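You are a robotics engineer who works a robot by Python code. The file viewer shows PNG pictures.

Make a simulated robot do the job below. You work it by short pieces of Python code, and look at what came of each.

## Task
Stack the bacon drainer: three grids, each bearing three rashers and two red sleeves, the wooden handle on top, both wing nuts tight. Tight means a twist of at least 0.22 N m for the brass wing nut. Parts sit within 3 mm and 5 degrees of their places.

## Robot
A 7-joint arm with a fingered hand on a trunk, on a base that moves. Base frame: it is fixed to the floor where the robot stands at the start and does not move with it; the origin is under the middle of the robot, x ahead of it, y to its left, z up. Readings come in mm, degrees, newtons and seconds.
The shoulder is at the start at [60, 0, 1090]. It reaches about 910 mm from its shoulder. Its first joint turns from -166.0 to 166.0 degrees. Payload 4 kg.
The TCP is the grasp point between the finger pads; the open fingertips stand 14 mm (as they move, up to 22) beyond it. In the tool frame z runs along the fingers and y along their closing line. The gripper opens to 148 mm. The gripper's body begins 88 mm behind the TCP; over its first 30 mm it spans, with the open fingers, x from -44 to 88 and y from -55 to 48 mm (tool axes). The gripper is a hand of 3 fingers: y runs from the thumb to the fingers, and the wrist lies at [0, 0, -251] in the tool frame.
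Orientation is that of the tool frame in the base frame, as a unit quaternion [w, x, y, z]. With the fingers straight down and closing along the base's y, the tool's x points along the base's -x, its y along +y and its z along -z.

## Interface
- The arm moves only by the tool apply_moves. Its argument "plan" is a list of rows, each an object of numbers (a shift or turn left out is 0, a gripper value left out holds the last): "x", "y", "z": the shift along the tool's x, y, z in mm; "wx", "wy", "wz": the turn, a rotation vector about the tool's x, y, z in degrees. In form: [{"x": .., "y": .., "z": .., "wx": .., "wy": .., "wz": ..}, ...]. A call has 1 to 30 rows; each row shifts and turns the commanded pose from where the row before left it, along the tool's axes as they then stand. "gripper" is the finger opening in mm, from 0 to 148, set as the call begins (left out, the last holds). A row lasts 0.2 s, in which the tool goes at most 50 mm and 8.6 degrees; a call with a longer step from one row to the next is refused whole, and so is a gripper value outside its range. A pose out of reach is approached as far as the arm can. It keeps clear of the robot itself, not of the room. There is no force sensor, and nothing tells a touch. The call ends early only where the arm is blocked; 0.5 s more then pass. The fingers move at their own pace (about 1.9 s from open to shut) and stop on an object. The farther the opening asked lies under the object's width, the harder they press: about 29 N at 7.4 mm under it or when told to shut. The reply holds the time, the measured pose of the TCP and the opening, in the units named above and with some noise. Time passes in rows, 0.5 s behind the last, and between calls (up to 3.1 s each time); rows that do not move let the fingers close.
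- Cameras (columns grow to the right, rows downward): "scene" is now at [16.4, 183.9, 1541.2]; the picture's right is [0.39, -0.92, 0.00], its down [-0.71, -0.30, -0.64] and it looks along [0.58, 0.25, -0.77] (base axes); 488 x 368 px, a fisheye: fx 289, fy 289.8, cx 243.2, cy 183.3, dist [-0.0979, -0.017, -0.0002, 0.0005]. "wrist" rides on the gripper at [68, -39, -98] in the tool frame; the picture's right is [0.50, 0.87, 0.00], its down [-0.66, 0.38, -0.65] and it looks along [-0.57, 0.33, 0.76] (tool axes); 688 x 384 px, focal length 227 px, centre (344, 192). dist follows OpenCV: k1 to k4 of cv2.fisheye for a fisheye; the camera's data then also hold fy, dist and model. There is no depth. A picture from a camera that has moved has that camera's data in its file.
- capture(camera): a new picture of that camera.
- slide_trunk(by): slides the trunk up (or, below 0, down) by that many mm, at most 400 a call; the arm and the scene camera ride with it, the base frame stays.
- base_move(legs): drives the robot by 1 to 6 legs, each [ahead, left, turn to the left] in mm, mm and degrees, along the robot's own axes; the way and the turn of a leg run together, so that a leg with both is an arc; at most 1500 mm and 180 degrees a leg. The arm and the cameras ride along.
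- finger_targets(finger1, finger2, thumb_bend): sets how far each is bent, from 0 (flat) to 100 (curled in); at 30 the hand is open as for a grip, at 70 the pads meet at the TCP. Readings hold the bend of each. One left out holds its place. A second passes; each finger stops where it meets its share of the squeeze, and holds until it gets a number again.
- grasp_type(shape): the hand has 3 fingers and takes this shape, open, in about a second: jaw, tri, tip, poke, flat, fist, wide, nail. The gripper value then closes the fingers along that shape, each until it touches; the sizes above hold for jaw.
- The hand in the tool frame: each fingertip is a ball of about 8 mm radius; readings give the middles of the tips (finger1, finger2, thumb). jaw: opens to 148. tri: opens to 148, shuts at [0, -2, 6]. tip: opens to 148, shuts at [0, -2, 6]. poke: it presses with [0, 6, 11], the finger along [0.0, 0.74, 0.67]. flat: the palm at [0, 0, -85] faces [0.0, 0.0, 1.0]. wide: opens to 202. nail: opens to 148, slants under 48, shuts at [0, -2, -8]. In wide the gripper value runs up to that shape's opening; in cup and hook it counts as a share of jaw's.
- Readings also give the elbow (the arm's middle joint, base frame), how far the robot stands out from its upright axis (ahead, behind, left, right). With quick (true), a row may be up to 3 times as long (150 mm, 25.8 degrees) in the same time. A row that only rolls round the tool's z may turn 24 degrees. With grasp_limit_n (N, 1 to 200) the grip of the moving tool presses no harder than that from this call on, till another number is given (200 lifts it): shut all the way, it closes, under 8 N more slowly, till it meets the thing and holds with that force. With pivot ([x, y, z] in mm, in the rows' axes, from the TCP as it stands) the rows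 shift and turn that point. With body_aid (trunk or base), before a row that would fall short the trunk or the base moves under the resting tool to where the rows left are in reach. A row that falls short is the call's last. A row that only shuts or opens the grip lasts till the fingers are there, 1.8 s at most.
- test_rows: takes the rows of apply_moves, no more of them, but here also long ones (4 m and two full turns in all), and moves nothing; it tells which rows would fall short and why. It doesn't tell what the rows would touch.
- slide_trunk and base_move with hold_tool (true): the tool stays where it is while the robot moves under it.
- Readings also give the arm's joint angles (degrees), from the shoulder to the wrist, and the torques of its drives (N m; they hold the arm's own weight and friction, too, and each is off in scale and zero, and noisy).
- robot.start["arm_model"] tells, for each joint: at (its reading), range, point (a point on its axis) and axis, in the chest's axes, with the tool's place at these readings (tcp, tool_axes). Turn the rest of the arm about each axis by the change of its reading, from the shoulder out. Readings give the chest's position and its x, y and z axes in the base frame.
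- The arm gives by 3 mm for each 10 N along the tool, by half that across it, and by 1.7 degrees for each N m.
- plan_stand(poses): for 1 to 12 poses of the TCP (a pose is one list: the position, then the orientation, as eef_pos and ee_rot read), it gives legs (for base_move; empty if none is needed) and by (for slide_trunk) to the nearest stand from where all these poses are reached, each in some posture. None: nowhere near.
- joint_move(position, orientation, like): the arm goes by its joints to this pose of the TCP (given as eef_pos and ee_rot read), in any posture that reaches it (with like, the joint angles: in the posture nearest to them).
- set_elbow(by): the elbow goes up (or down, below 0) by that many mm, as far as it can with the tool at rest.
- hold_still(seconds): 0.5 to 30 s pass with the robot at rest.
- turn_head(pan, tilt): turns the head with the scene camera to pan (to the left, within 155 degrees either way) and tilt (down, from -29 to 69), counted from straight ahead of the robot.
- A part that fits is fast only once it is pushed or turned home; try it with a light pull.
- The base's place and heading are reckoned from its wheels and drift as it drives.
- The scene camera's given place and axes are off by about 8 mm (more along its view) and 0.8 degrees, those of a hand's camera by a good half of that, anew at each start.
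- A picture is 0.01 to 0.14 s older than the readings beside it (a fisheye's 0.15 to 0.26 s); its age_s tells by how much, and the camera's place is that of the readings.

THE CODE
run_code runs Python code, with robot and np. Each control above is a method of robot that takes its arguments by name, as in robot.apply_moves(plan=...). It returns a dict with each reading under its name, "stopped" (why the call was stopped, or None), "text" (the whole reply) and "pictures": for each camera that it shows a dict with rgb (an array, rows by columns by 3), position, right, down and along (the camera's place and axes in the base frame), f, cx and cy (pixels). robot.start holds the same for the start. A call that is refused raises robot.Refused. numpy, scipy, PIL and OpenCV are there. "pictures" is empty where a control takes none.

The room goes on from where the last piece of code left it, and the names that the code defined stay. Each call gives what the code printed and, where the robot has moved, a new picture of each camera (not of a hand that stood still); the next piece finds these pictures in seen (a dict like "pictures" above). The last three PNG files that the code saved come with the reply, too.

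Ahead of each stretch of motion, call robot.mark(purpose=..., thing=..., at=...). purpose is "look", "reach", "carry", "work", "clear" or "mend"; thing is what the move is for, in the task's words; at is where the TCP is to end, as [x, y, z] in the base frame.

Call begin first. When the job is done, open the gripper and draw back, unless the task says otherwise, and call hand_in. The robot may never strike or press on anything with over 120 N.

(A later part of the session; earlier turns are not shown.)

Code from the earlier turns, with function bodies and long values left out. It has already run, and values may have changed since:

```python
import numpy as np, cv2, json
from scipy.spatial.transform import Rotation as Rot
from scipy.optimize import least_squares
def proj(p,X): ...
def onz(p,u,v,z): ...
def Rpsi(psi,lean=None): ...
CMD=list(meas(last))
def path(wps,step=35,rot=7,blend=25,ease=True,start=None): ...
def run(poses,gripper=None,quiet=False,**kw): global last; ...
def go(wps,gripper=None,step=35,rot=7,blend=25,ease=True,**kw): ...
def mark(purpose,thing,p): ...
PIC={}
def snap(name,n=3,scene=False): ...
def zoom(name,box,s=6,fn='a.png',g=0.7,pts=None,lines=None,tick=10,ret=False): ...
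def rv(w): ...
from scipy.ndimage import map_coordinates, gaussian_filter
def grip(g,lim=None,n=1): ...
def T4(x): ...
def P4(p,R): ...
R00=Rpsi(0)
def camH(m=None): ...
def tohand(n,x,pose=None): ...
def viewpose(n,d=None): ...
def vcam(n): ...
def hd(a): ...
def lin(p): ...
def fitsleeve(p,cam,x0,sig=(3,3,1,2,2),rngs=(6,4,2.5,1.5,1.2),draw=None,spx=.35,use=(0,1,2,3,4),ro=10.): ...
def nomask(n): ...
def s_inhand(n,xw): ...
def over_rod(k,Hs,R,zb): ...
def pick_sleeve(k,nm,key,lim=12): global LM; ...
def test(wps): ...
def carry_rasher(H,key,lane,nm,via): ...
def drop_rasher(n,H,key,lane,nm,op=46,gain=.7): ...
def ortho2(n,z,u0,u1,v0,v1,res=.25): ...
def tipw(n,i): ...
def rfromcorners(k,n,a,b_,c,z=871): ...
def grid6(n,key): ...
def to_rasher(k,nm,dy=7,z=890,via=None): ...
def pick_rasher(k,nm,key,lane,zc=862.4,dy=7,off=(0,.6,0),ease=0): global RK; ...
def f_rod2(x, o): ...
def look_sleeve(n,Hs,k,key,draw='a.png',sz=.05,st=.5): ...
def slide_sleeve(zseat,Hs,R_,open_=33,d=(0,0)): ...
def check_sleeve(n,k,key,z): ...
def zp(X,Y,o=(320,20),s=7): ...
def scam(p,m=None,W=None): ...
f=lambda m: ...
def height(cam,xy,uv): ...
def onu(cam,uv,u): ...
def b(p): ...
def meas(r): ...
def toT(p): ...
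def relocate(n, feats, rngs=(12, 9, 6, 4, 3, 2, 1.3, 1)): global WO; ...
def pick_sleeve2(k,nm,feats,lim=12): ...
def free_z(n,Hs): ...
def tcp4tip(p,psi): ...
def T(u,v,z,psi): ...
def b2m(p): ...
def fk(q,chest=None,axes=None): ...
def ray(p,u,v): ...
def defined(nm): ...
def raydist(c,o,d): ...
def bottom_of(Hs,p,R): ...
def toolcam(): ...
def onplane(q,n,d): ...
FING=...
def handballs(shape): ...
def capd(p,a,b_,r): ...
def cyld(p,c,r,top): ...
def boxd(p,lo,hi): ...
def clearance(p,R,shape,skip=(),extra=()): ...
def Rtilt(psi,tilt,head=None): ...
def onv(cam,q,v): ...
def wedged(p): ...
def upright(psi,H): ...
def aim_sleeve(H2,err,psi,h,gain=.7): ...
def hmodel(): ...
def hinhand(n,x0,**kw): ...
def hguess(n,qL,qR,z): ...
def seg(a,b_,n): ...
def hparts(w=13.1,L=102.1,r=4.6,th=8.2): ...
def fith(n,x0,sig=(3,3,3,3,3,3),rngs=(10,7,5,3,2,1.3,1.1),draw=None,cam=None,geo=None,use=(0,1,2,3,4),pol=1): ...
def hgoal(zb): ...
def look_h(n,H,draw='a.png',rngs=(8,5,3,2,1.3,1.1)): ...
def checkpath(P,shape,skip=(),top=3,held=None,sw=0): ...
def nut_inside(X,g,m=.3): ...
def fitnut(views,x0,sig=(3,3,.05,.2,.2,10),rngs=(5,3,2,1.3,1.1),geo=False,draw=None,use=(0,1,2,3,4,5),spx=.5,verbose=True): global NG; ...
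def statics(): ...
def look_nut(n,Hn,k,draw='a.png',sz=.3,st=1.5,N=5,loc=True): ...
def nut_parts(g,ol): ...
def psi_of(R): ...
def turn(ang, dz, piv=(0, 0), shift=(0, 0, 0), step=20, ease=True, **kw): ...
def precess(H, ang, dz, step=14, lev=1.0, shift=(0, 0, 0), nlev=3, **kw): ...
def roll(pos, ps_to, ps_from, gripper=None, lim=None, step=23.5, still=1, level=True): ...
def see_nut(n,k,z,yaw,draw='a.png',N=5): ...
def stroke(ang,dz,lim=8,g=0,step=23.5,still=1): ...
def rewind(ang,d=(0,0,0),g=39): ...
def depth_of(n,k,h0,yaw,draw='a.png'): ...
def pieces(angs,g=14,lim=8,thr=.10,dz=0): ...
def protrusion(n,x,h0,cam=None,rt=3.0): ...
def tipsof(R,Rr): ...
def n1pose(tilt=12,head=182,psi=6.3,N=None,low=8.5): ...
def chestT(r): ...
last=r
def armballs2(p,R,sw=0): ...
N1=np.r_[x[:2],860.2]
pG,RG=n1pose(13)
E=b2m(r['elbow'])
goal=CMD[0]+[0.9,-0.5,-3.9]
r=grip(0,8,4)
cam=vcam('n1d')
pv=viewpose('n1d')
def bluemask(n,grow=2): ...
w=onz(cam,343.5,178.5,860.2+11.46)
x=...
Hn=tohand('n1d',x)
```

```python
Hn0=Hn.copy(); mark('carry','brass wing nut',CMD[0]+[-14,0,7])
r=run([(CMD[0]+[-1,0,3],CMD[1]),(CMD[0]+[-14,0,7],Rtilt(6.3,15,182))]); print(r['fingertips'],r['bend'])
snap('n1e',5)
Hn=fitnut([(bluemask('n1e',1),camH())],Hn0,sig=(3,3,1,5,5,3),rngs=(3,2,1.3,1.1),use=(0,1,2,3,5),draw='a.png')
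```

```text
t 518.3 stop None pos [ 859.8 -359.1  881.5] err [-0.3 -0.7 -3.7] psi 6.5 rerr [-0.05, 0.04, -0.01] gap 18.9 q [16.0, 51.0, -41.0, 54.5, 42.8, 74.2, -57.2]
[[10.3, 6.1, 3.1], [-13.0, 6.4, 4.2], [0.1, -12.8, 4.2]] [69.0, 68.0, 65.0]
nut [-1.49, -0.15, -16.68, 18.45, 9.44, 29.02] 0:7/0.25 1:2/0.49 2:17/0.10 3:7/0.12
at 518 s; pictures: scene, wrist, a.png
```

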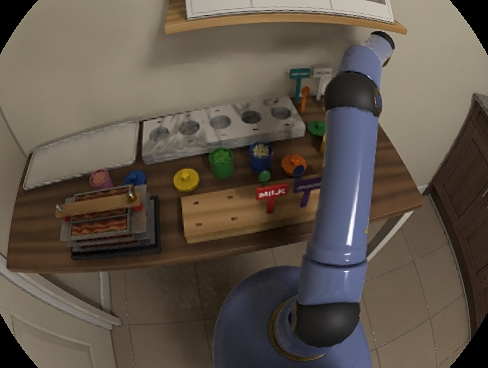

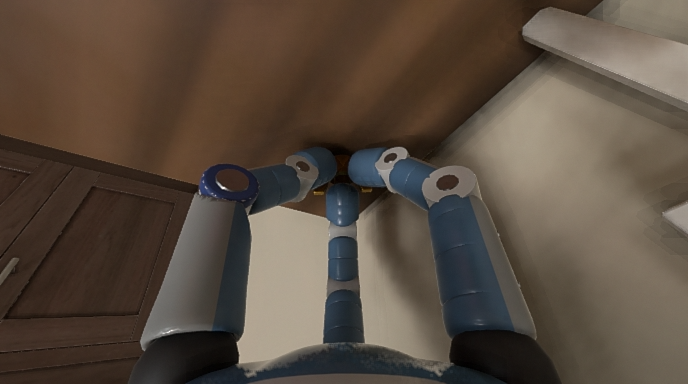

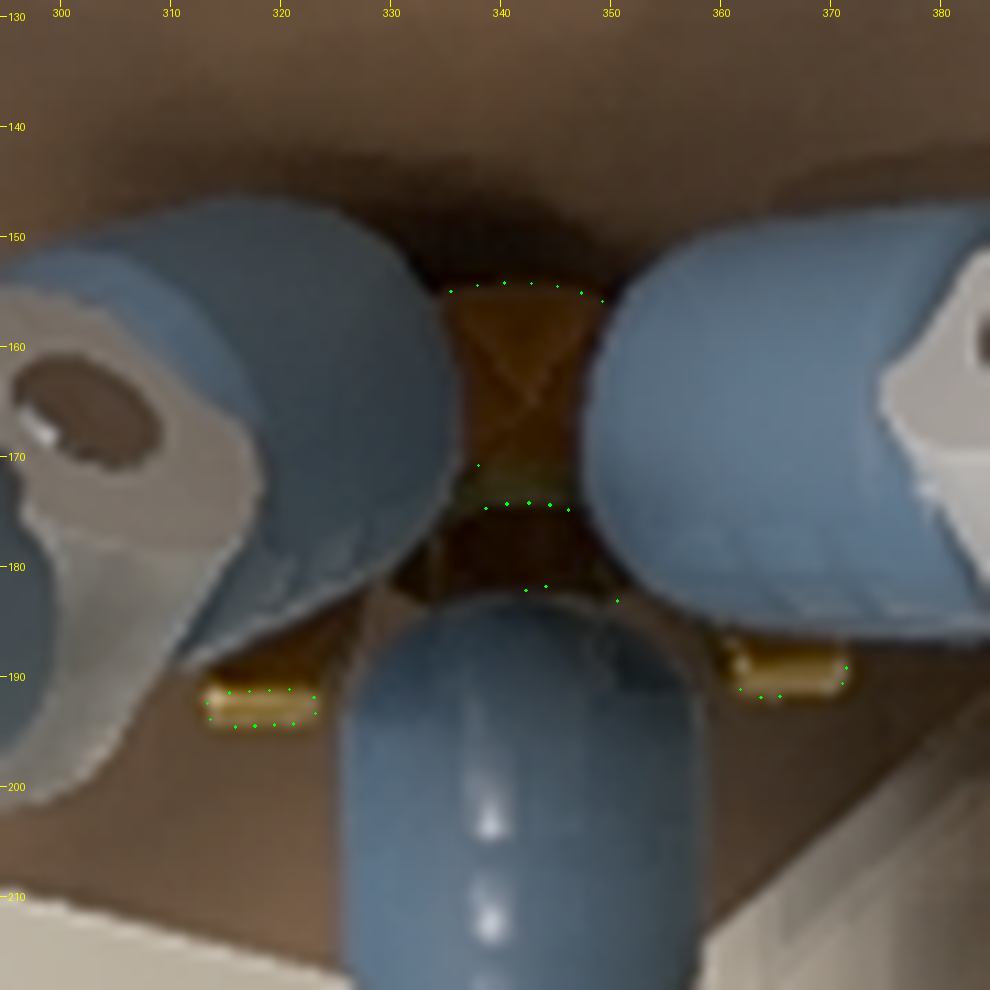

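```python
M=P4(meas(last)[0],meas(last)[1]@R00.T)@T4(Hn); print(M[:3,3],M[:3,2],np.degrees(np.arctan2(M[1,0],M[0,0])))
for uu,t in ((830,15),(800,14),(780,10),(780,0),(760,8),(760,0),(740,5),(740,0),(720,0)):
    print(t,end=' '); checkpath([(np.array([uu,-360,878.]),Rtilt(6.3,t,182))],'jaw33',('n2','n1','table'),3,sw=-25)
```

```text
[ 862.7 -359.3  865. ] [ 0.  -0.2  1. ] 36.67429799560568
15 [ 830 -360  878] 597 [(20.5, 'shelf', 'fore'), (32.5, 'yspoon', 'f11'), (37.5, 'plid', 'th1')]
14 [ 800 -360  878] 577 [(23.8, 'shelf', 'fore'), (25.2, 'plid', 'f10'), (37.5, 'ocup', 'cam')]
10 [ 780 -360  878] 576 [(13.3, 'plid', 'f10'), (22.3, 'shelf', 'fore'), (38.8, 'ocup', 'cam')]
0 [ 780 -360  878] 610 [(12.7, 'plid', 'f10'), (14.8, 'shelf', 'fore'), (41.8, 'yspoon', 'f11')]
8 [ 760 -360  878] 568 [(6.6, 'plid', 'f10'), (24.4, 'shelf', 'fore'), (40.4, 'ocup', 'th1')]
0 [ 760 -360  878] 594 [(5.8, 'plid', 'f10'), (15.4, 'shelf', 'fore'), (42.7, 'ocup', 'th1')]
5 [ 740 -360  878] 563 [(6.8, 'plid', 'f10'), (25.9, 'shelf', 'fore'), (37.9, 'ocup', 'th1')]
0 [ 740 -360  878] 579 [(6.2, 'plid', 'f10'), (18.8, 'shelf', 'fore'), (38.4, 'ocup', 'th1')]
0 [ 720 -360  878] 564 [(13.3, 'plid', 'f10'), (24.6, 'shelf', 'fore'), (25.9, 'ocup', 'f11')]
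at 518 s; pictures: none, as the robot has not moved
```

```python
Q=np.array([746,-366,883.5]); mark('carry','brass wing nut',Q)
P=path([((800,-364,884),Rtilt(6.3,10,182)),(Q,Rpsi(6.3))],step=30,rot=4,blend=20)
r=run(P,grasp_limit_n=5); print(r['fingertips'],r['bend'],r['joint torques'])
snap('n1f',5)
Hn=fitnut([(bluemask('n1f',1),camH())],Hn,sig=(3,3,1,5,5,3),rngs=(3,2,1.3,1.1),use=(0,1,2,3,5),draw='a.png')
M=P4(meas(last)[0],meas(last)[1]@R00.T)@T4(Hn); print(M[:3,3],M[:3,2],np.degrees(np.arctan2(M[1,0],M[0,0])))
```

```text
t 520.0 stop None pos [ 744.4 -366.3  883.3] err [-1.6 -0.3 -0.2] psi 6.4 rerr [0.18, -0.44, 0.06] gap 15.4 q [11.9, 44.7, -47.4, 68.5, 32.1, 79.4, -62.6]
[[9.8, 4.1, 4.2], [-11.5, 7.8, 3.7], [0.3, -11.7, 3.7]] [69.0, 68.0, 66.0] [0.33, -12.83, -3.69, -4.04, -0.38, 0.42, 0.07]
nut [-1.36, 0.23, -16.44, 15.1, 8.34, 25.03] 0:2/0.62 1:1/0.20 2:11/0.25 3:4/0.00 5:1/0.94
[ 743.2 -366.2  866.8] [ 0.2 -0.2  1. ] 32.25363467507918
at 520 s; pictures: scene, wrist, a.png
```

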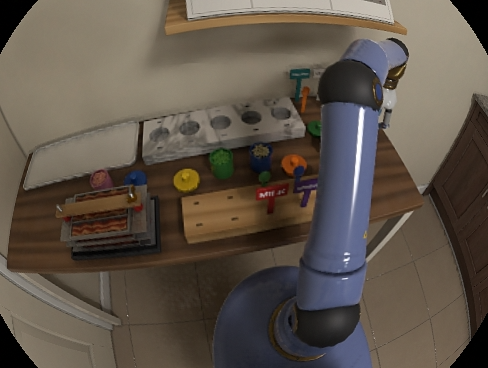

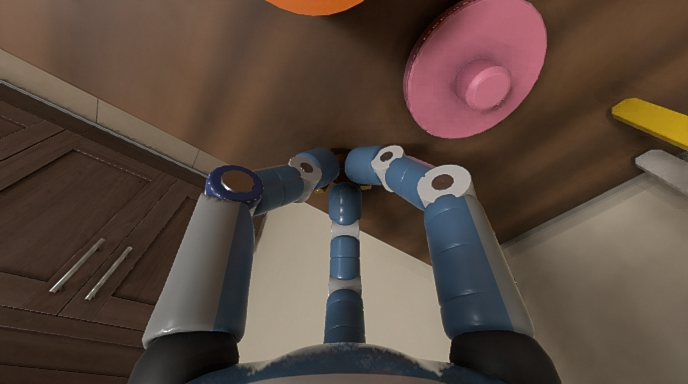

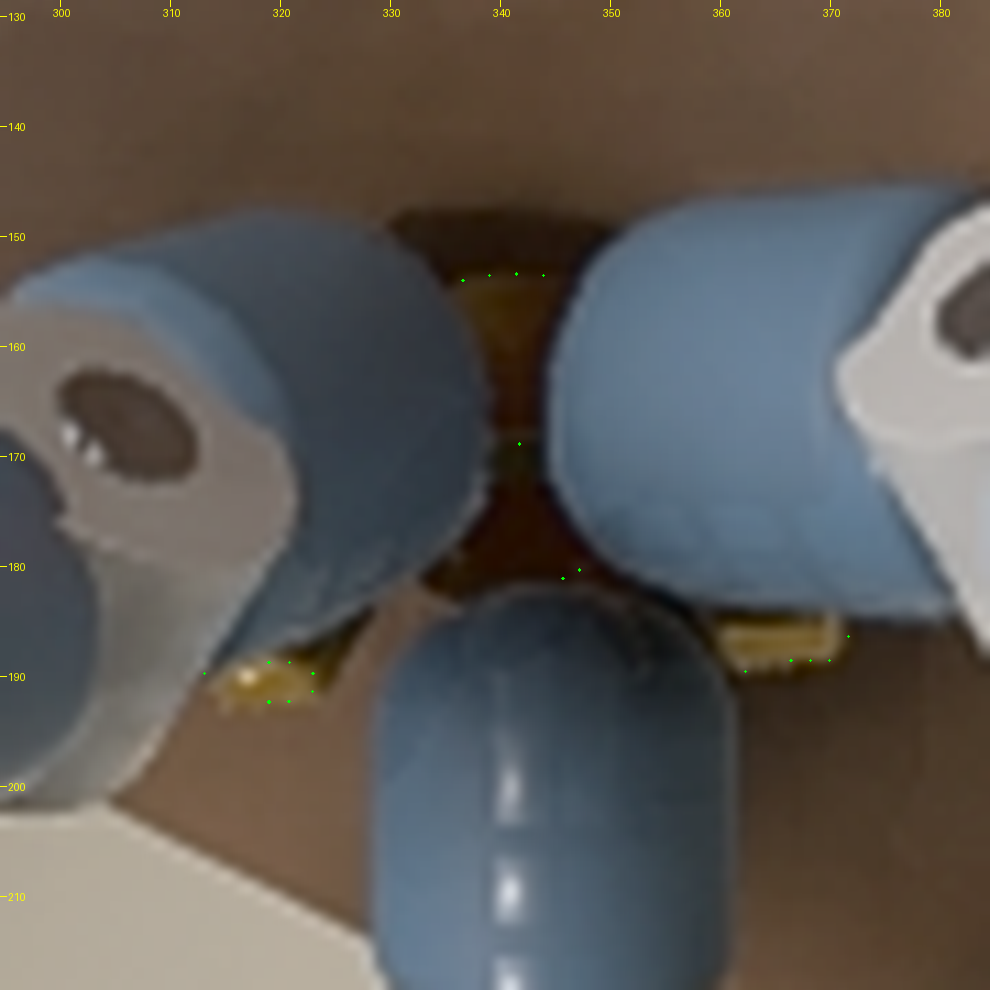

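```python
mark('carry','brass wing nut',CMD[0]+[0,0,-2])
r=run([(CMD[0]+[0,0,-2],CMD[1])]); print(r['joint torques'])
r=grip(36,8,1)
snap('n1g',5); cam=vcam('n1g'); pv=viewpose('n1g'); print(pv[0])
x=fitnut([(bluemask('n1g',1),cam)],[744,-367,860.2,0,0,34],sig=(3,3,.05,.2,.2,10),use=(0,1,2,3,5),draw='a.png')
print([np.round(pv[0]+pv[1]@np.array(q)-x[:3],1).tolist() for q in r['fingertips']])
```

```text
t 520.5 stop None pos [ 744.  -366.1  882.9] err [-2.  -0.1  1.4] psi 6.4 rerr [0.14, -0.18, 0.06] gap 15.9 q [11.8, 44.8, -47.4, 68.5, 32.0, 79.4, -62.5]
[0.69, -11.24, -2.28, -2.1, -0.36, 0.42, -0.02]
t 522.0 stop None pos [ 743.6 -365.5  879.2] err [-2.4  0.5 -2.3] psi 6.2 rerr [0.25, 0.04, -0.1] gap 36.3 q [11.9, 45.0, -47.3, 68.7, 32.1, 79.2, -62.6]
tips [[22.2, 11.8, 6.4], [-23.2, 12.9, 6.4], [0.5, -25.1, 6.2]] [61.0, 60.0, 60.0]
[ 744.4 -366.2  879.3]
nut [744.84, -367.96, 860.2, -0.01, -0.01, 39.8] 0:12/0.12 1:4/0.14 2:2/0.05 5:2/0.19
[[8.9, 25.2, 12.7], [15.0, -19.9, 12.6], [-25.4, -0.4, 12.8]]
at 522 s; pictures: scene, wrist, a.png
```

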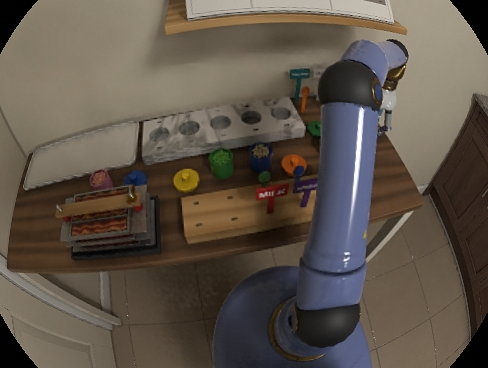

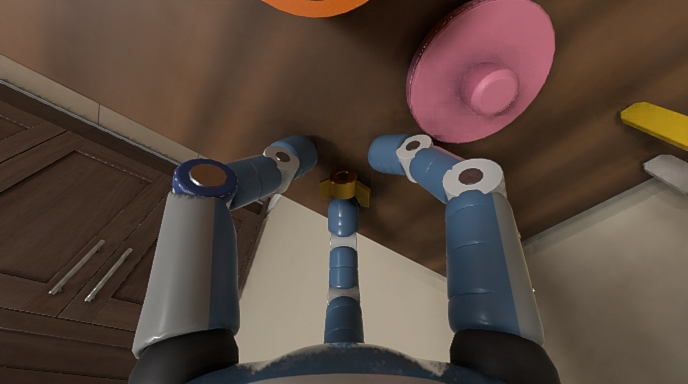

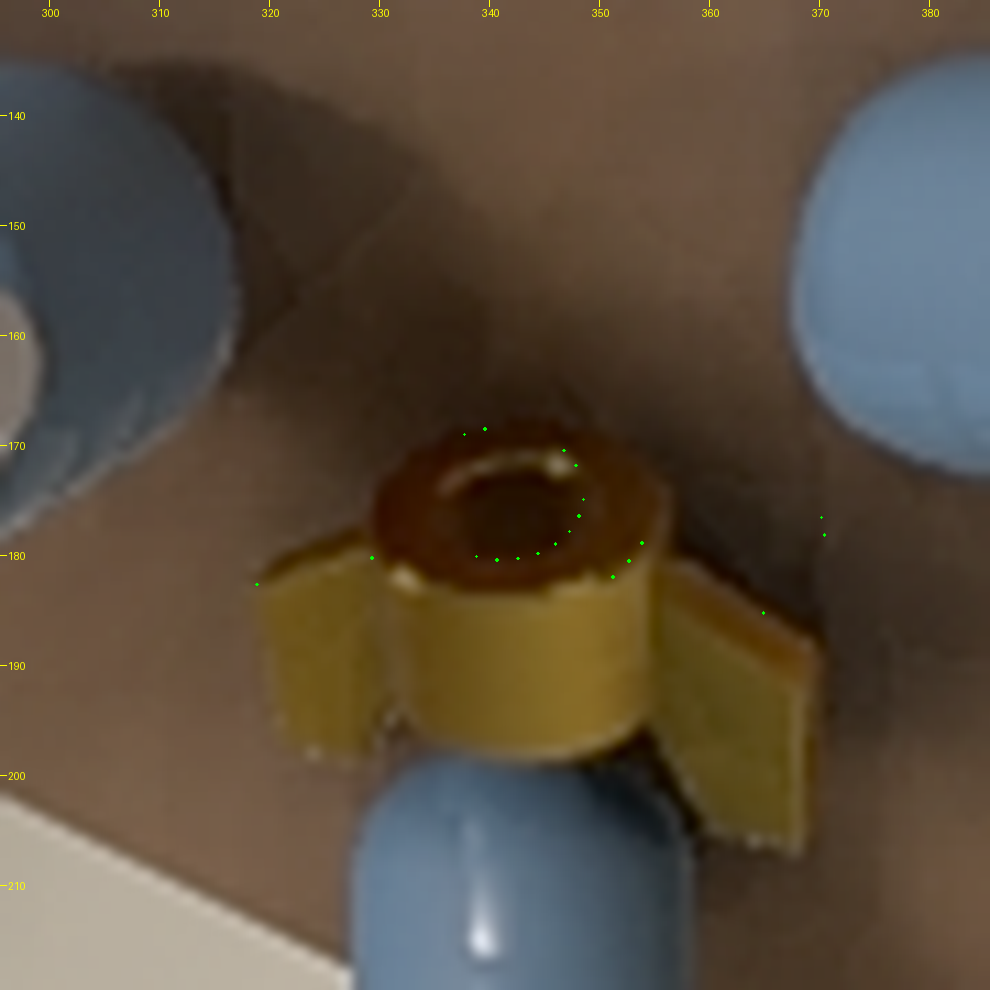

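```python
c0=onz(cam,343,176,860.2+8.34); print(c0)
def lie(head,roll):
    a=hd(head); w=hd(head+90); R=np.array([w,np.cross(a,w),a]).T@rv([0,0,roll]); return np.degrees(Rot.from_matrix(R).as_rotvec())
def fitlie(n,c0,head,roll,draw='a.png',pts=None):
    cam=vcam(n)
    def model(y):
        x=np.r_[y[0],y[1],860.2+8.34+y[4],lie(y[2],y[3])]; return x
    y=np.array([c0[0],c0[1],head,roll,0.])
    def res(y):
        x=model(y); X=np.array([p for p,_ in pts],float); q=proj(cam,x[:3]+X@rv(x[3:]).T)
        return np.r_[(q-np.array([u for _,u in pts])).ravel(),y[4]*2]
    s=least_squares(res,y); print(np.round(s.x,1),np.round(s.fun,1)); x=model(s.x)
    t=np.radians(np.arange(0,360,15)); X=np.vstack([np.c_[r*np.cos(t),r*np.sin(t),0*t+z] for r,z in ((8.34,0),(4.43,0),(8.34,11.46))]+[[[sx*r,sy*1.84,20.4] for sx in (1,-1) for sy in (1,-1) for r in (11,16.6)]])
    zoom(n,(305,155,385,220),14,pts=proj(cam,x[:3]+X@rv(x[3:]).T),g=.55); return s.x,x
print(np.round(rv(lie(306,0)),2))
yl,xl=fitlie('n1g',c0,306,0,pts=[((0,0,0),(342.8,175.7)),((16.6,1.84,20.4),(368,207)),((-16.6,1.84,20.4),(321,197.8))])
```

```text
[ 747.8 -370.1  868.5]
[[ 0.8  0.   0.6]
 [ 0.6  0.  -0.8]
 [ 0.   1.   0. ]]
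[ 747.6 -370.1  309.5   19.6    0. ] [ 0.   0.3 -0.  -0.2  0.  -0.2  0. ]
at 522 s; pictures: a.png
```

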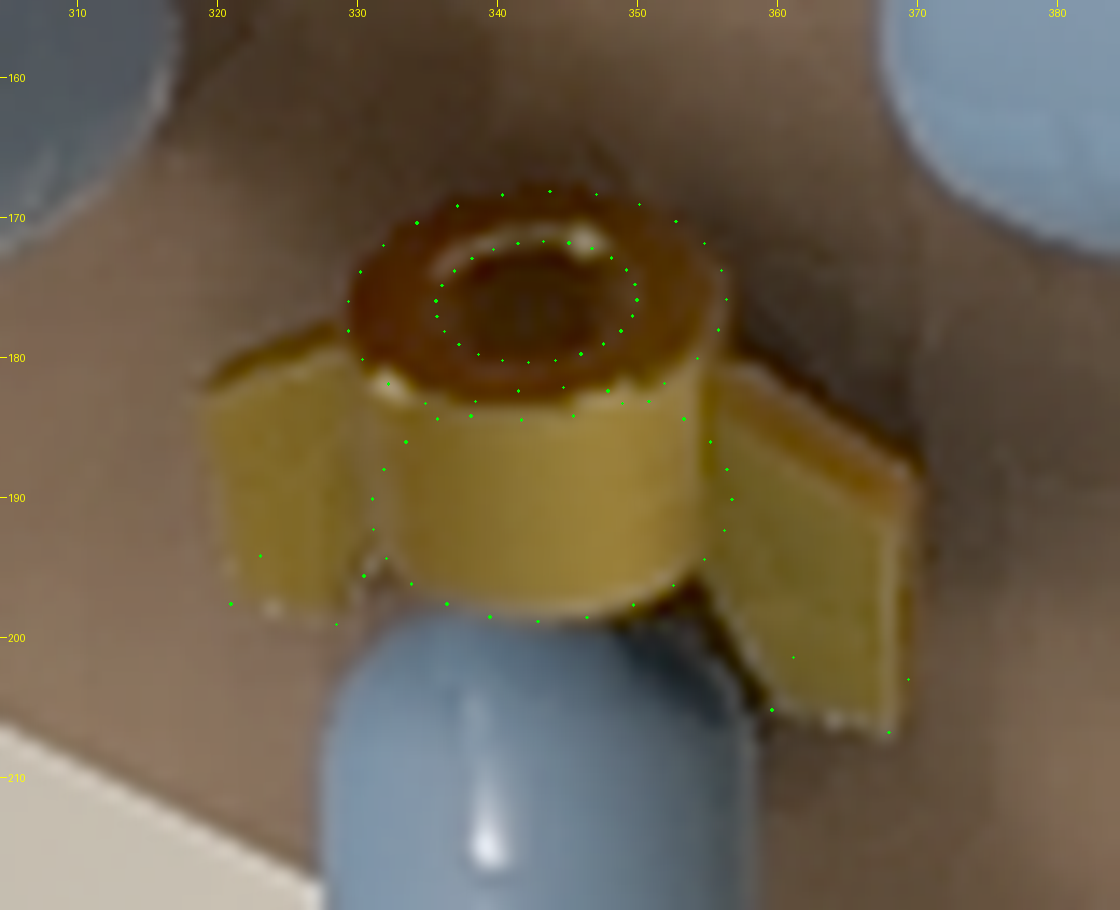

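```python
pv=viewpose('n1g'); f1=pv[0]+pv[1]@np.array(last['fingertips'][0]); tgt=np.r_[yl[:2],860.2+16.7+8+3.5]+3*hd(yl[2]); d=tgt-f1; print(d)
goal=CMD[0]+d
P=path([(CMD[0]+[0,-3,d[2]*.9],None),(goal,None)],step=16,blend=6)
checkpath(P,'jaw36',('n2','n1'),3,sw=-30)
mark('mend','brass wing nut',goal)
r=run(P); print(r['joint torques'],r['fingertips'])
snap('n1h',5); zoom('n1h',(330,110,440,200),9,g=.55)
```

```text
[ -4.2 -29.6  15.5]
[ 746 -368  889] 591 [(11.5, 'shelf', 'fore'), (14.7, 'table', 'f10'), (16.3, 'plid', 'f10')]
[ 745 -376  896] 598 [(7.2, 'shelf', 'fore'), (21.6, 'table', 'f10'), (27.0, 'plid', 'f10')]
[ 743 -389  897] 604 [(8.4, 'shelf', 'fore'), (22.4, 'table', 'f10'), (39.2, 'plid', 'f10')]
[ 742 -396  897] 608 [(9.0, 'shelf', 'fore'), (22.8, 'table', 'f10'), (44.7, 'plid', 'f10')]
t 523.2 stop None pos [ 740.5 -395.9  892.4] err [-1.4 -0.3 -4.6] psi 6.2 rerr [0.34, 0.11, -0.1] gap 36.5 q [17.6, 47.3, -46.2, 60.8, 32.4, 83.8, -63.4]
[0.77, -17.1, -3.81, -5.36, -0.06, 0.01, -0.02] [[22.3, 13.1, 6.2], [-23.2, 12.9, 6.4], [-0.2, -25.8, 5.7]]
at 523 s; pictures: scene, wrist, a.png
```

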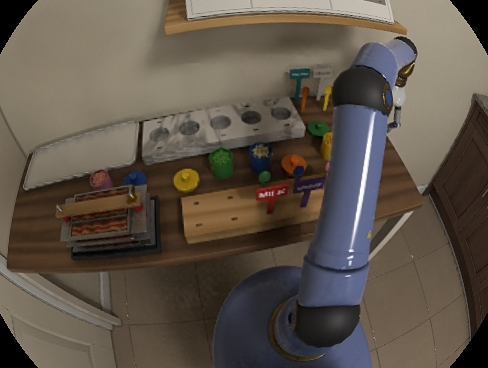

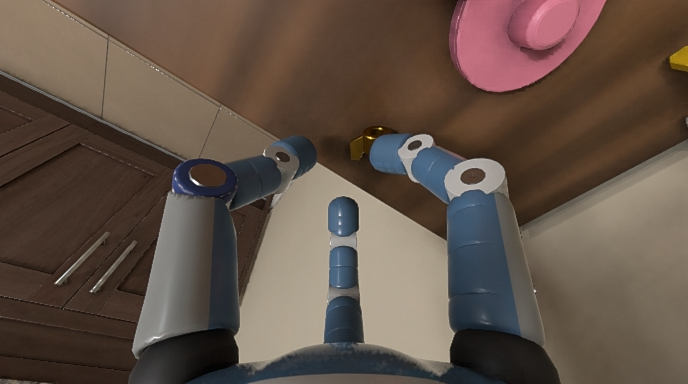

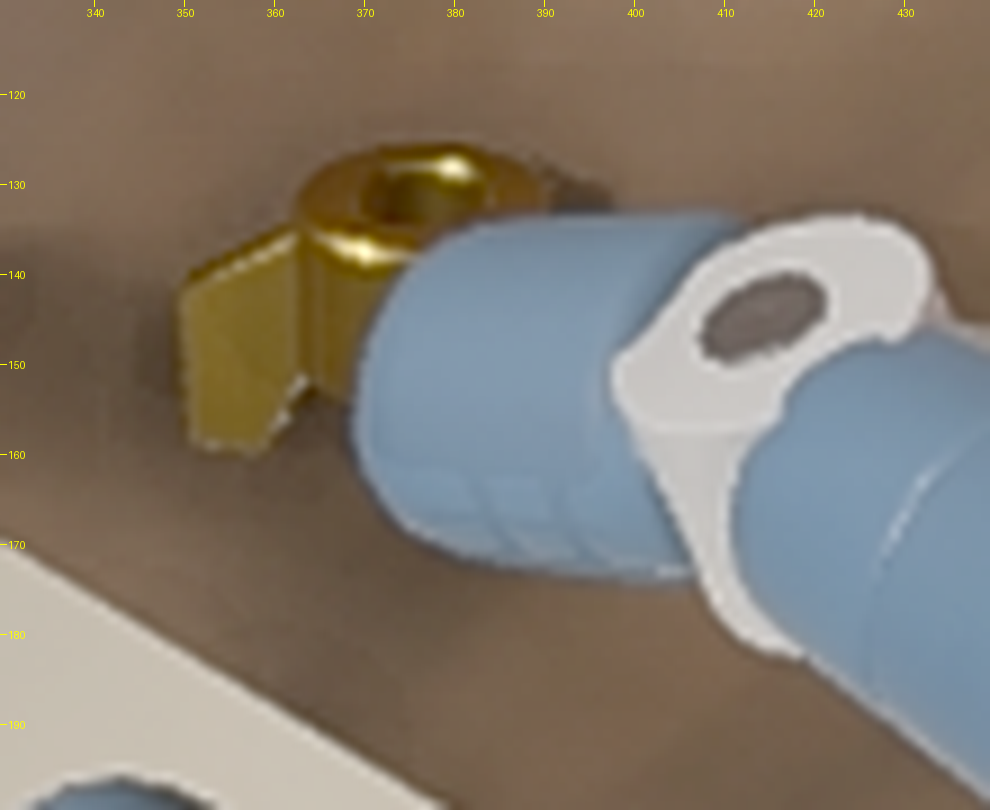

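```python
cam=vcam('n1h'); pv=viewpose('n1h'); print(pv[0],meas(last)[0])
for dz in (-1,0,1):
    c1=onz(cam,376.3,131.7,860.2+8.34+dz); f1=pv[0]+pv[1]@np.array(last['fingertips'][0]); e=f1-c1
    print(dz,c1,'along top %.1f lateral %.1f height %.1f'%(e@hd(yl[2]),e@hd(yl[2]+90),e[2]+8.34))
t=np.radians(np.arange(0,360,15)); X=np.vstack([np.c_[r_*np.cos(t),r_*np.sin(t),0*t+z] for r_,z in ((8.34,0),(4.43,0),(8.34,11.46))]+[[[sx*r_,sy*1.84,20.4] for sx in (1,-1) for sy in (1,-1) for r_ in (11,16.6)]])
q=proj(cam,xl[:3]+X@rv(xl[3:]).T); print(proj(cam,xl[None,:3]))
dd=f1-cam['position']; dd/=np.linalg.norm(dd); e1=np.cross(dd,[0,0,1]); e1/=np.linalg.norm(e1); e2=np.cross(dd,e1)
q=np.vstack([q,proj(cam,f1+8*(np.outer(np.cos(t),e1)+np.outer(np.sin(t),e2)))])
zoom('n1h',(340,115,420,180),13,g=.55,pts=q)
```

```text
[ 740.7 -395.9  893.6] [ 740.5 -395.9  892.4]
-1 [ 747.5 -370.3  867.5] along top 4.0 lateral 1.6 height 28.3
0 [ 747.1 -370.   868.5] along top 4.4 lateral 1.7 height 27.3
1 [ 746.7 -369.7  869.5] along top 4.9 lateral 1.9 height 26.3
[[376.9 132.3]]
at 523 s; pictures: a.png
```

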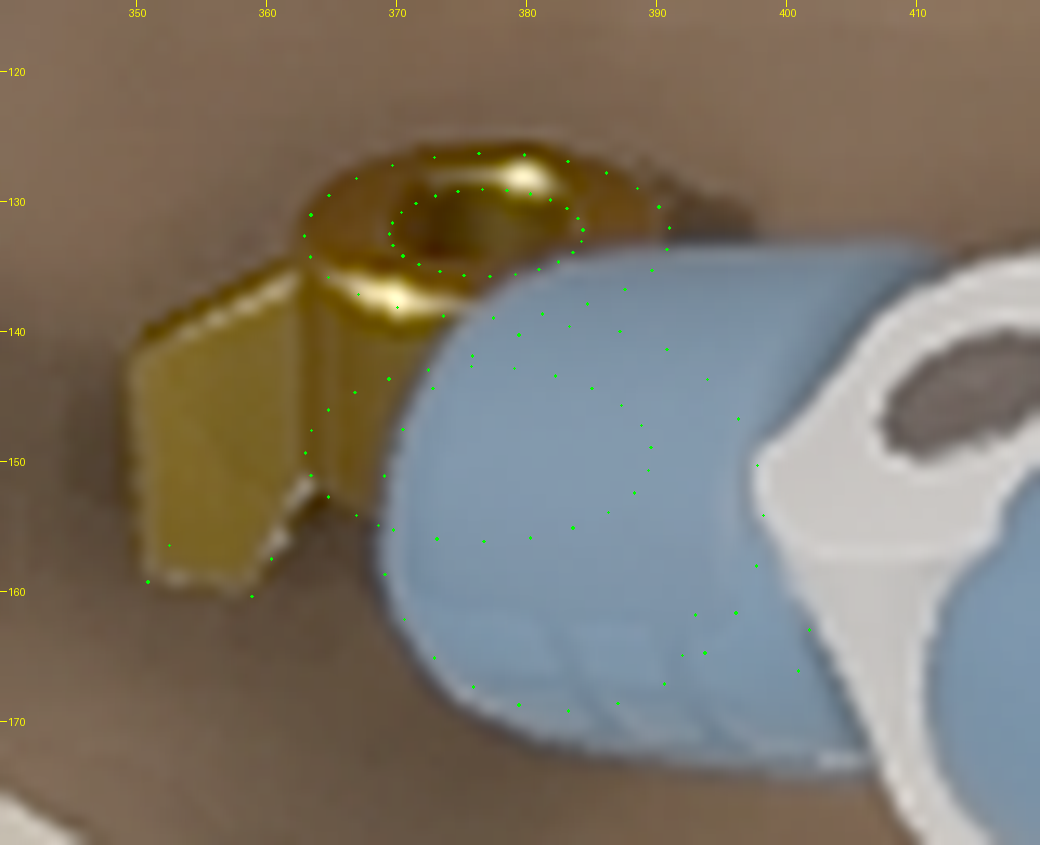

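```python
goal=CMD[0]-1.7*hd(yl[2]+90)-1.4*hd(yl[2])+[0,0,-6.3]
mark('mend','brass wing nut',goal)
r=run([(np.r_[goal[:2],CMD[0][2]-2.5],CMD[1]),(goal,CMD[1])]); print(r['joint torques'],r['fingertips'])
snap('n1i',5); cam=vcam('n1i'); pv=viewpose('n1i'); f1=pv[0]+pv[1]@np.array(last['fingertips'][0]); e=f1-xl[:3]
print(pv[0],'along top %.1f lateral %.1f height %.1f'%(e@hd(yl[2]),e@hd(yl[2]+90),e[2]+8.34))
zoom('n1i',(340,115,420,180),13,g=.55,pts=proj(cam,xl[:3]+X@rv(xl[3:]).T))
```

```text
t 523.9 stop None pos [ 740.1 -394.1  889.1] err [ 0.5  1.5 -1.6] psi 6.4 rerr [0.2, -0.28, 0.06] gap 37.4 q [17.4, 47.1, -46.1, 61.8, 32.4, 82.9, -63.7]
[1.38, -13.61, -3.25, -4.49, -0.23, -0.11, 0.05] [[21.8, 11.7, 4.9], [-23.2, 12.9, 6.4], [-0.2, -25.8, 5.7]]
[ 739.3 -395.   889.7] along top 2.0 lateral -0.5 height 24.7
at 524 s; pictures: scene, wrist, a.png
```

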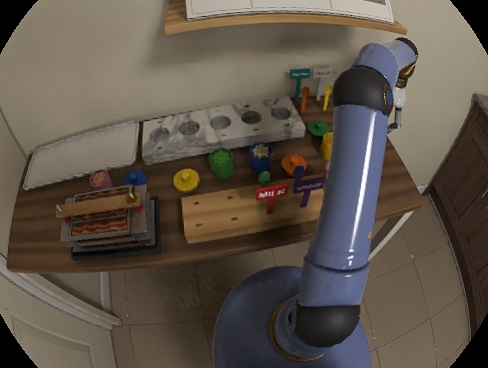

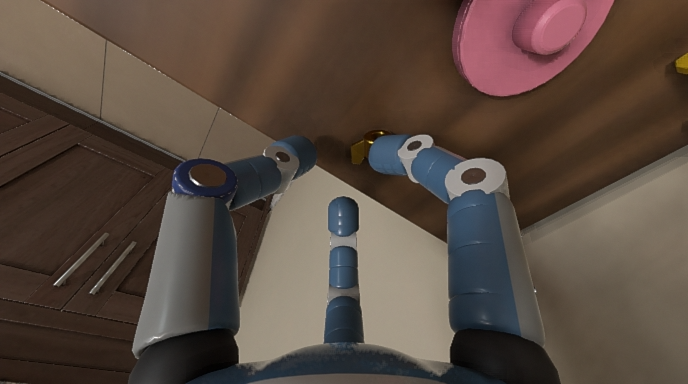

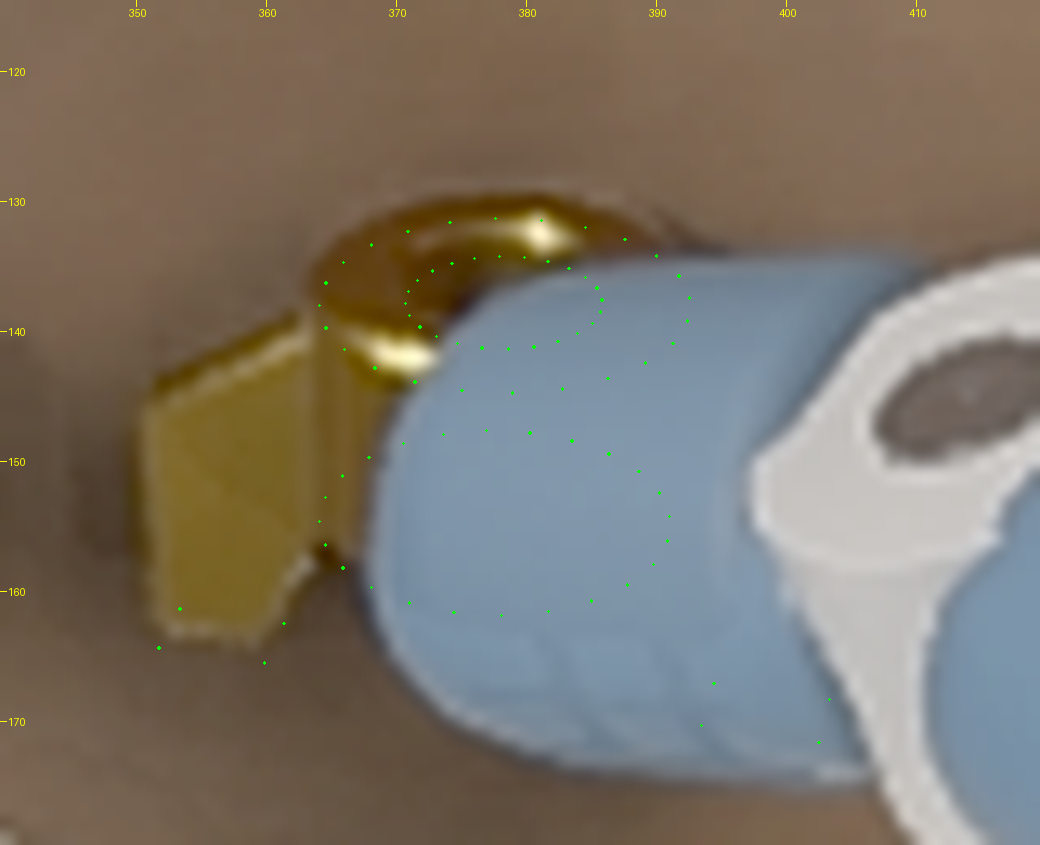

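```python
c=CMD[0].copy(); dr=hd(yl[2]+180)
P=[(c+dr*a+[0,0,z],CMD[1]) for a,z in ((3,-.2),(8,-.5),(13,-1.4),(18,-2.8),(22,-3.6),(25,-3.6))]
mark('mend','brass wing nut',P[-1][0])
r=run(P); print(r['joint torques'],r['fingertips'])
snap('n1j',5); zoom('n1j',(320,115,430,215),9,g=.55)
```

```text
t 525.3 stop None pos [ 723.9 -376.8  883. ] err [ 0.1 -0.5 -4.1] psi 6.4 rerr [0.14, -0.18, 0.06] gap 36.6 q [12.6, 43.3, -48.5, 71.4, 31.8, 78.7, -65.5]
[0.04, -15.18, -4.19, -6.02, -0.06, 0.12, 0.07] [[25.2, 13.3, 7.7], [-23.2, 12.9, 6.4], [-0.2, -25.8, 5.7]]
at 525 s; pictures: scene, wrist, a.png
```

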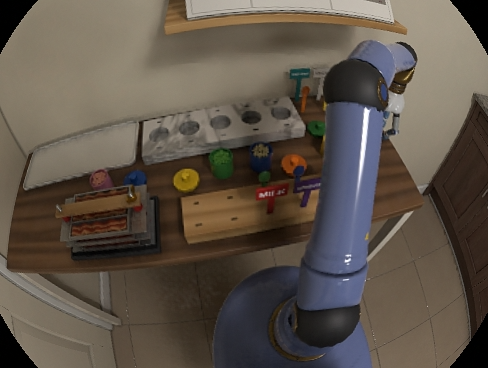

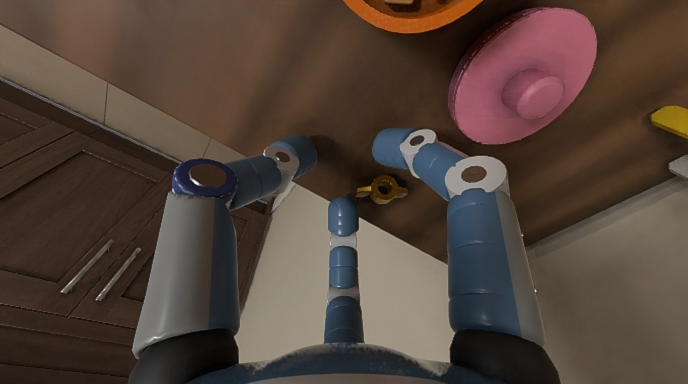

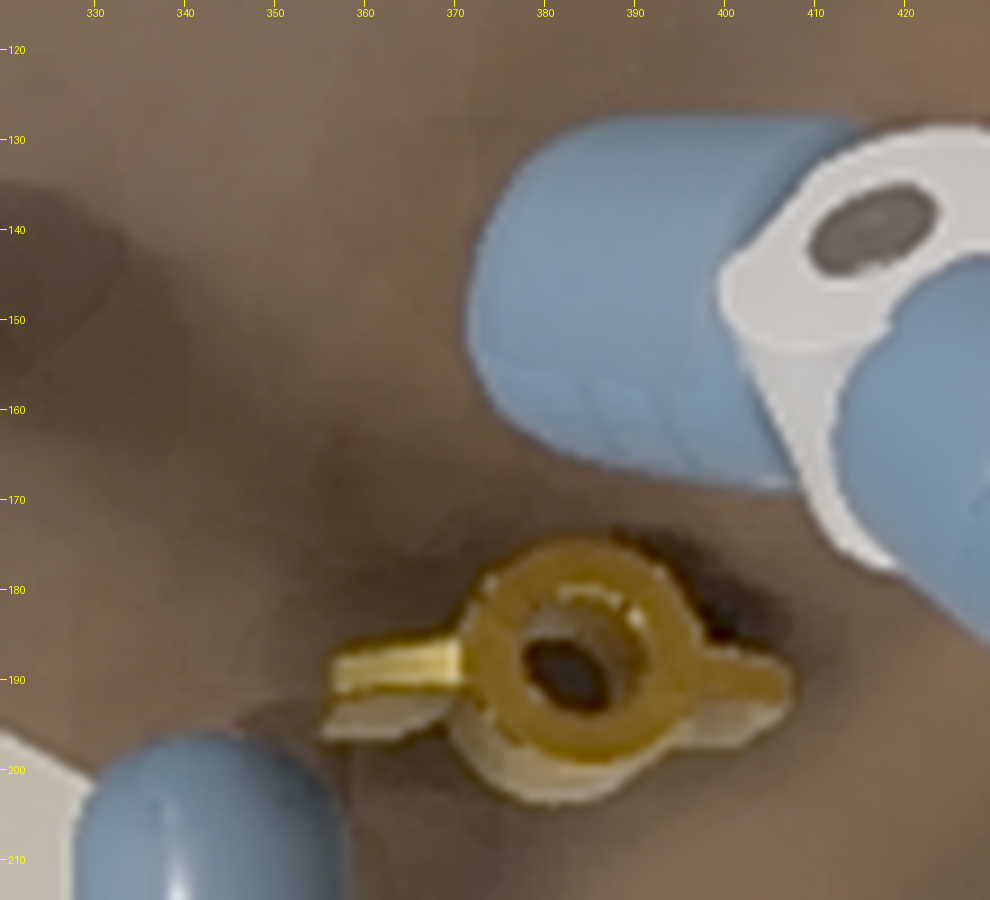

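```python
def lie2(head,pitch,roll):
    a=hd(head)*np.cos(np.radians(pitch))+[0,0,np.sin(np.radians(pitch))]; w=hd(head+90); R=np.array([w,np.cross(a,w),a]).T@rv([0,0,roll]); return np.degrees(Rot.from_matrix(R).as_rotvec())
t=np.radians(np.arange(0,360,15))
NX=np.vstack([np.c_[r_*np.cos(t),r_*np.sin(t),0*t+z] for r_,z in ((8.34,0),(4.43,0),(8.34,11.46),(4.43,11.46))]+[[[sx*r_,sy*1.84,z] for sx in (1,-1) for sy in (1,-1) for r_,z in ((11,20.4),(16.6,20.4),(16.6,7.5))]])
def fitrest(n,y0,pts,box,s=12):
    cam=vcam(n)
    def model(y):
        rr=lie2(*y[2:5]); z=860.2-(NX@rv(rr).T)[:,2].min(); return np.r_[y[0],y[1],z,rr]
    def res(y):
        x=model(y); X=np.array([p for p,_ in pts],float); return (proj(cam,x[:3]+X@rv(x[3:]).T)-np.array([u for _,u in pts])).ravel()
    so=least_squares(res,y0); print(np.round(so.x,1),np.round(so.fun,1)); x=model(so.x); print(x[:3])
    zoom(n,box,s,pts=proj(cam,x[:3]+NX@rv(x[3:]).T),g=.55); return so.x,x
cam=vcam('n1j'); c0=onz(cam,384.3,187,873); print(c0)
yl,xl=fitrest('n1j',[*c0[:2],310,-36,0],[((0,0,0),(384.3,187)),((0,0,11.46),(381.5,192)),((-16.6,1.84,20.4),(355.5,196.5)),((16.6,1.84,20.4),(402,197.5)),((-16.6,0,7.5),(356.5,189.5)),((16.6,0,7.5),(407.3,190.5))],(340,160,420,220))
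print('edge',[np.round(onz(cam,*q,860.2),1).tolist() for q in ((0,22),(170,128),(325,200),(440,258))])
```

```text
[ 753.6 -372.6  873. ]
[ 753.  -372.3  306.1  -35.2    1.7] [-0.3  0.1 -0.5 -0.5  0.6 -0.  -0.   0.1  0.7 -0.  -0.5  0.2]
[ 753.  -372.3  873.9]
edge [[561.5, -408.7, 860.2], [630.7, -419.4, 860.2], [734.9, -414.6, 860.2], [868.3, -413.8, 860.2]]
at 525 s; pictures: a.png
```

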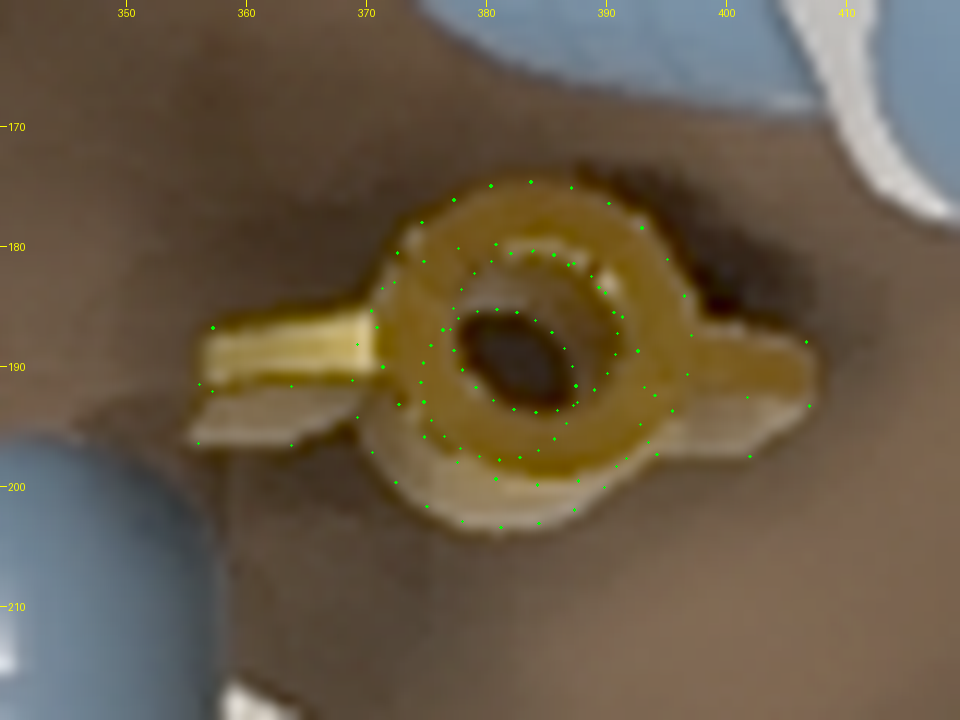

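```python
FING['jaw0']=[(8,4),(21,-15.5),(45,-41),(35,-88)]
for tl,hh in ((0,126),(5,126),(5,160),(5,200),(8,216)):
    print(tl,hh); checkpath([(np.array(p_,float),Rtilt(-54,tl,hh)) for p_ in ((756,-376,897),(748,-365,888),(736,-349,886))],'jaw0',('n2','n1','table'),3,sw=-30)
E=b2m(last['elbow']); print(E,[(sw,np.round(armballs2(CMD[0],CMD[1],sw)[13][1])) for sw in (-40,-30,-20)])
# height of the two-ball groove over the nut for each turn of the nut, rolling without slip
tt=np.radians(np.arange(0,360,3)); HUB=np.vstack([np.c_[8.34*np.cos(tt),8.34*np.sin(tt),0*tt+z] for z in np.linspace(0,11.46,24)])
def gh(x0,xs,r=8,sep=7.2):
    Pn=x0[:3]+HUB@rv(x0[3:]).T; out=[]
    for s in xs:
        c=x0[:3]+s*hd(yl[2])+sep*hd(yl[2]+90); d2=((Pn[:,:2]-c[:2])**2).sum(1); ok=d2<r*r
        h=Pn[ok,2]+np.sqrt(r*r-d2[ok]); j=np.argmax(h); loc=HUB[ok][j]; nrm=np.r_[c[:2],h[j]]-Pn[ok][j]
        out.append((s,round(h[j]-860.2,1),'d %.1f'%loc[2],'normal %.0f'%np.degrees(np.arctan2(nrm@hd(yl[2]),nrm[2]))))
    return out
for o in gh(xl,[3,4,5,6,7,8,9,10,11]): print(o)
```

```text
0 126
[ 756 -376  897] 607 [(5.8, 'shelf', 'fore'), (38.1, 'ocup', 'th1'), (42.9, 'plid', 'th0')]
[ 748 -365  888] 591 [(11.5, 'shelf', 'fore'), (21.9, 'ocup', 'th1'), (30.8, 'plid', 'th0')]
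[ 736 -349  886] 572 [(5.4, 'ocup', 'th1'), (13.6, 'shelf', 'fore'), (21.1, 'plid', 'f10')]
5 126
[ 756 -376  897] 587 [(5.7, 'shelf', 'fore'), (33.1, 'ocup', 'th1'), (42.1, 'plid', 'th0')]
[ 748 -365  888] 571 [(13.0, 'shelf', 'fore'), (17.1, 'ocup', 'th1'), (30.1, 'plid', 'th0')]
[ 736 -349  886] 553 [(0.1, 'ocup', 'th1'), (17.4, 'shelf', 'fore'), (20.9, 'plid', 'th0')]
5 160
[ 756 -376  897] 587 [(8.2, 'shelf', 'fore'), (33.7, 'ocup', 'th1'), (42.4, 'plid', 'th0')]
[ 748 -365  888] 571 [(15.9, 'shelf', 'fore'), (17.6, 'ocup', 'th1'), (30.4, 'plid', 'th0')]
[ 736 -349  886] 553 [(0.7, 'ocup', 'th1'), (20.3, 'shelf', 'fore'), (20.8, 'plid', 'th0')]
5 200
[ 756 -376  897] 595 [(9.5, 'shelf', 'fore'), (36.3, 'ocup', 'th1'), (42.7, 'plid', 'th0')]
[ 748 -365  888] 580 [(16.9, 'shelf', 'fore'), (20.1, 'ocup', 'th1'), (30.8, 'plid', 'th0')]
[ 736 -349  886] 561 [(3.4, 'ocup', 'th1'), (20.8, 'plid', 'th0'), (20.9, 'shelf', 'fore')]
8 216
[ 756 -376  897] 597 [(12.8, 'shelf', 'fore'), (37.4, 'ocup', 'th1'), (42.8, 'plid', 'th0')]
[ 748 -365  888] 582 [(20.8, 'shelf', 'fore'), (21.1, 'ocup', 'th1'), (30.8, 'plid', 'th0')]
[ 736 -349  886] 563 [(4.5, 'ocup', 'th1'), (20.6, 'plid', 'th0'), (25.5, 'shelf', 'fore')]
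[ 539.3 -111.  1168.8] [(-40, array([ 552., -100., 1158.])), (-30, array([ 533., -115., 1174.])), (-20, array([ 514., -132., 1185.]))]
(3, np.float64(26.9), 'd 0.0', 'normal -9')
(4, np.float64(27.0), 'd 0.0', 'normal -2')
(5, np.float64(26.9), 'd 0.0', 'normal 6')
(6, np.float64(26.8), 'd 0.0', 'normal 14')
(7, np.float64(26.4), 'd 0.0', 'normal 22')
(8, np.float64(25.9), 'd 0.0', 'normal 31')
(9, np.float64(25.3), 'd 0.5', 'normal 37')
(10, np.float64(24.6), 'd 2.0', 'normal 34')
(11, np.float64(23.8), 'd 3.0', 'normal 36')
at 525 s; pictures: none, as the robot has not moved
```

```python
cen=np.r_[xl[:2],0]+22.7*hd(yl[2]); goal=np.r_[cen[:2]+[1.3,0],881.5]
P=path([(np.r_[CMD[0][:2]+(goal[:2]-CMD[0][:2])*.85+[0,1.5],887.5],Rpsi(6.1)),(goal,Rpsi(6.1))],step=16,blend=5)
checkpath(P,[(34,7),(43,-15.7),(58,-45),(35,-88)],('n2','n1'),3,sw=-30)
mark('mend','brass wing nut',goal)
r=run(P,gripper=52); print(r['joint torques'],r['fingertips'],r['bend'])
snap('n1k',5); cam=vcam('n1k'); zoom('n1k',(290,110,400,200),10,g=.55,pts=proj(cam,xl[:3]+NX@rv(xl[3:]).T))
```

```text
[ 730 -378  887] 585 [(11.5, 'table', 'f10'), (16.5, 'shelf', 'fore'), (19.2, 'plid', 'f10')]
[ 742 -381  887] 596 [(11.6, 'table', 'f10'), (14.5, 'shelf', 'fore'), (20.1, 'plid', 'f10')]
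[ 753 -385  887] 606 [(11.7, 'table', 'f10'), (13.7, 'shelf', 'fore'), (23.2, 'plid', 'f10')]
[ 764 -389  885] 616 [(9.3, 'table', 'f10'), (16.1, 'shelf', 'fore'), (27.3, 'plid', 'f10')]
[ 768 -391  882] 619 [(5.8, 'table', 'f10'), (19.1, 'shelf', 'fore'), (28.9, 'plid', 'f10')]
t 526.8 stop None pos [ 766.2 -391.7  877.5] err [-1.5 -1.1 -4. ] psi 6.4 rerr [0.16, -0.02, 0.26] gap 52.0 q [18.0, 51.1, -45.5, 55.7, 34.0, 84.6, -60.7]
[-0.28, -17.77, -3.66, -5.32, 0.09, -0.03, 0.03] [[29.0, 17.1, 5.9], [-29.2, 16.9, 6.1], [0.5, -34.1, 6.6]] [56.0, 56.0, 56.0]
at 527 s; pictures: scene, wrist, a.png
```

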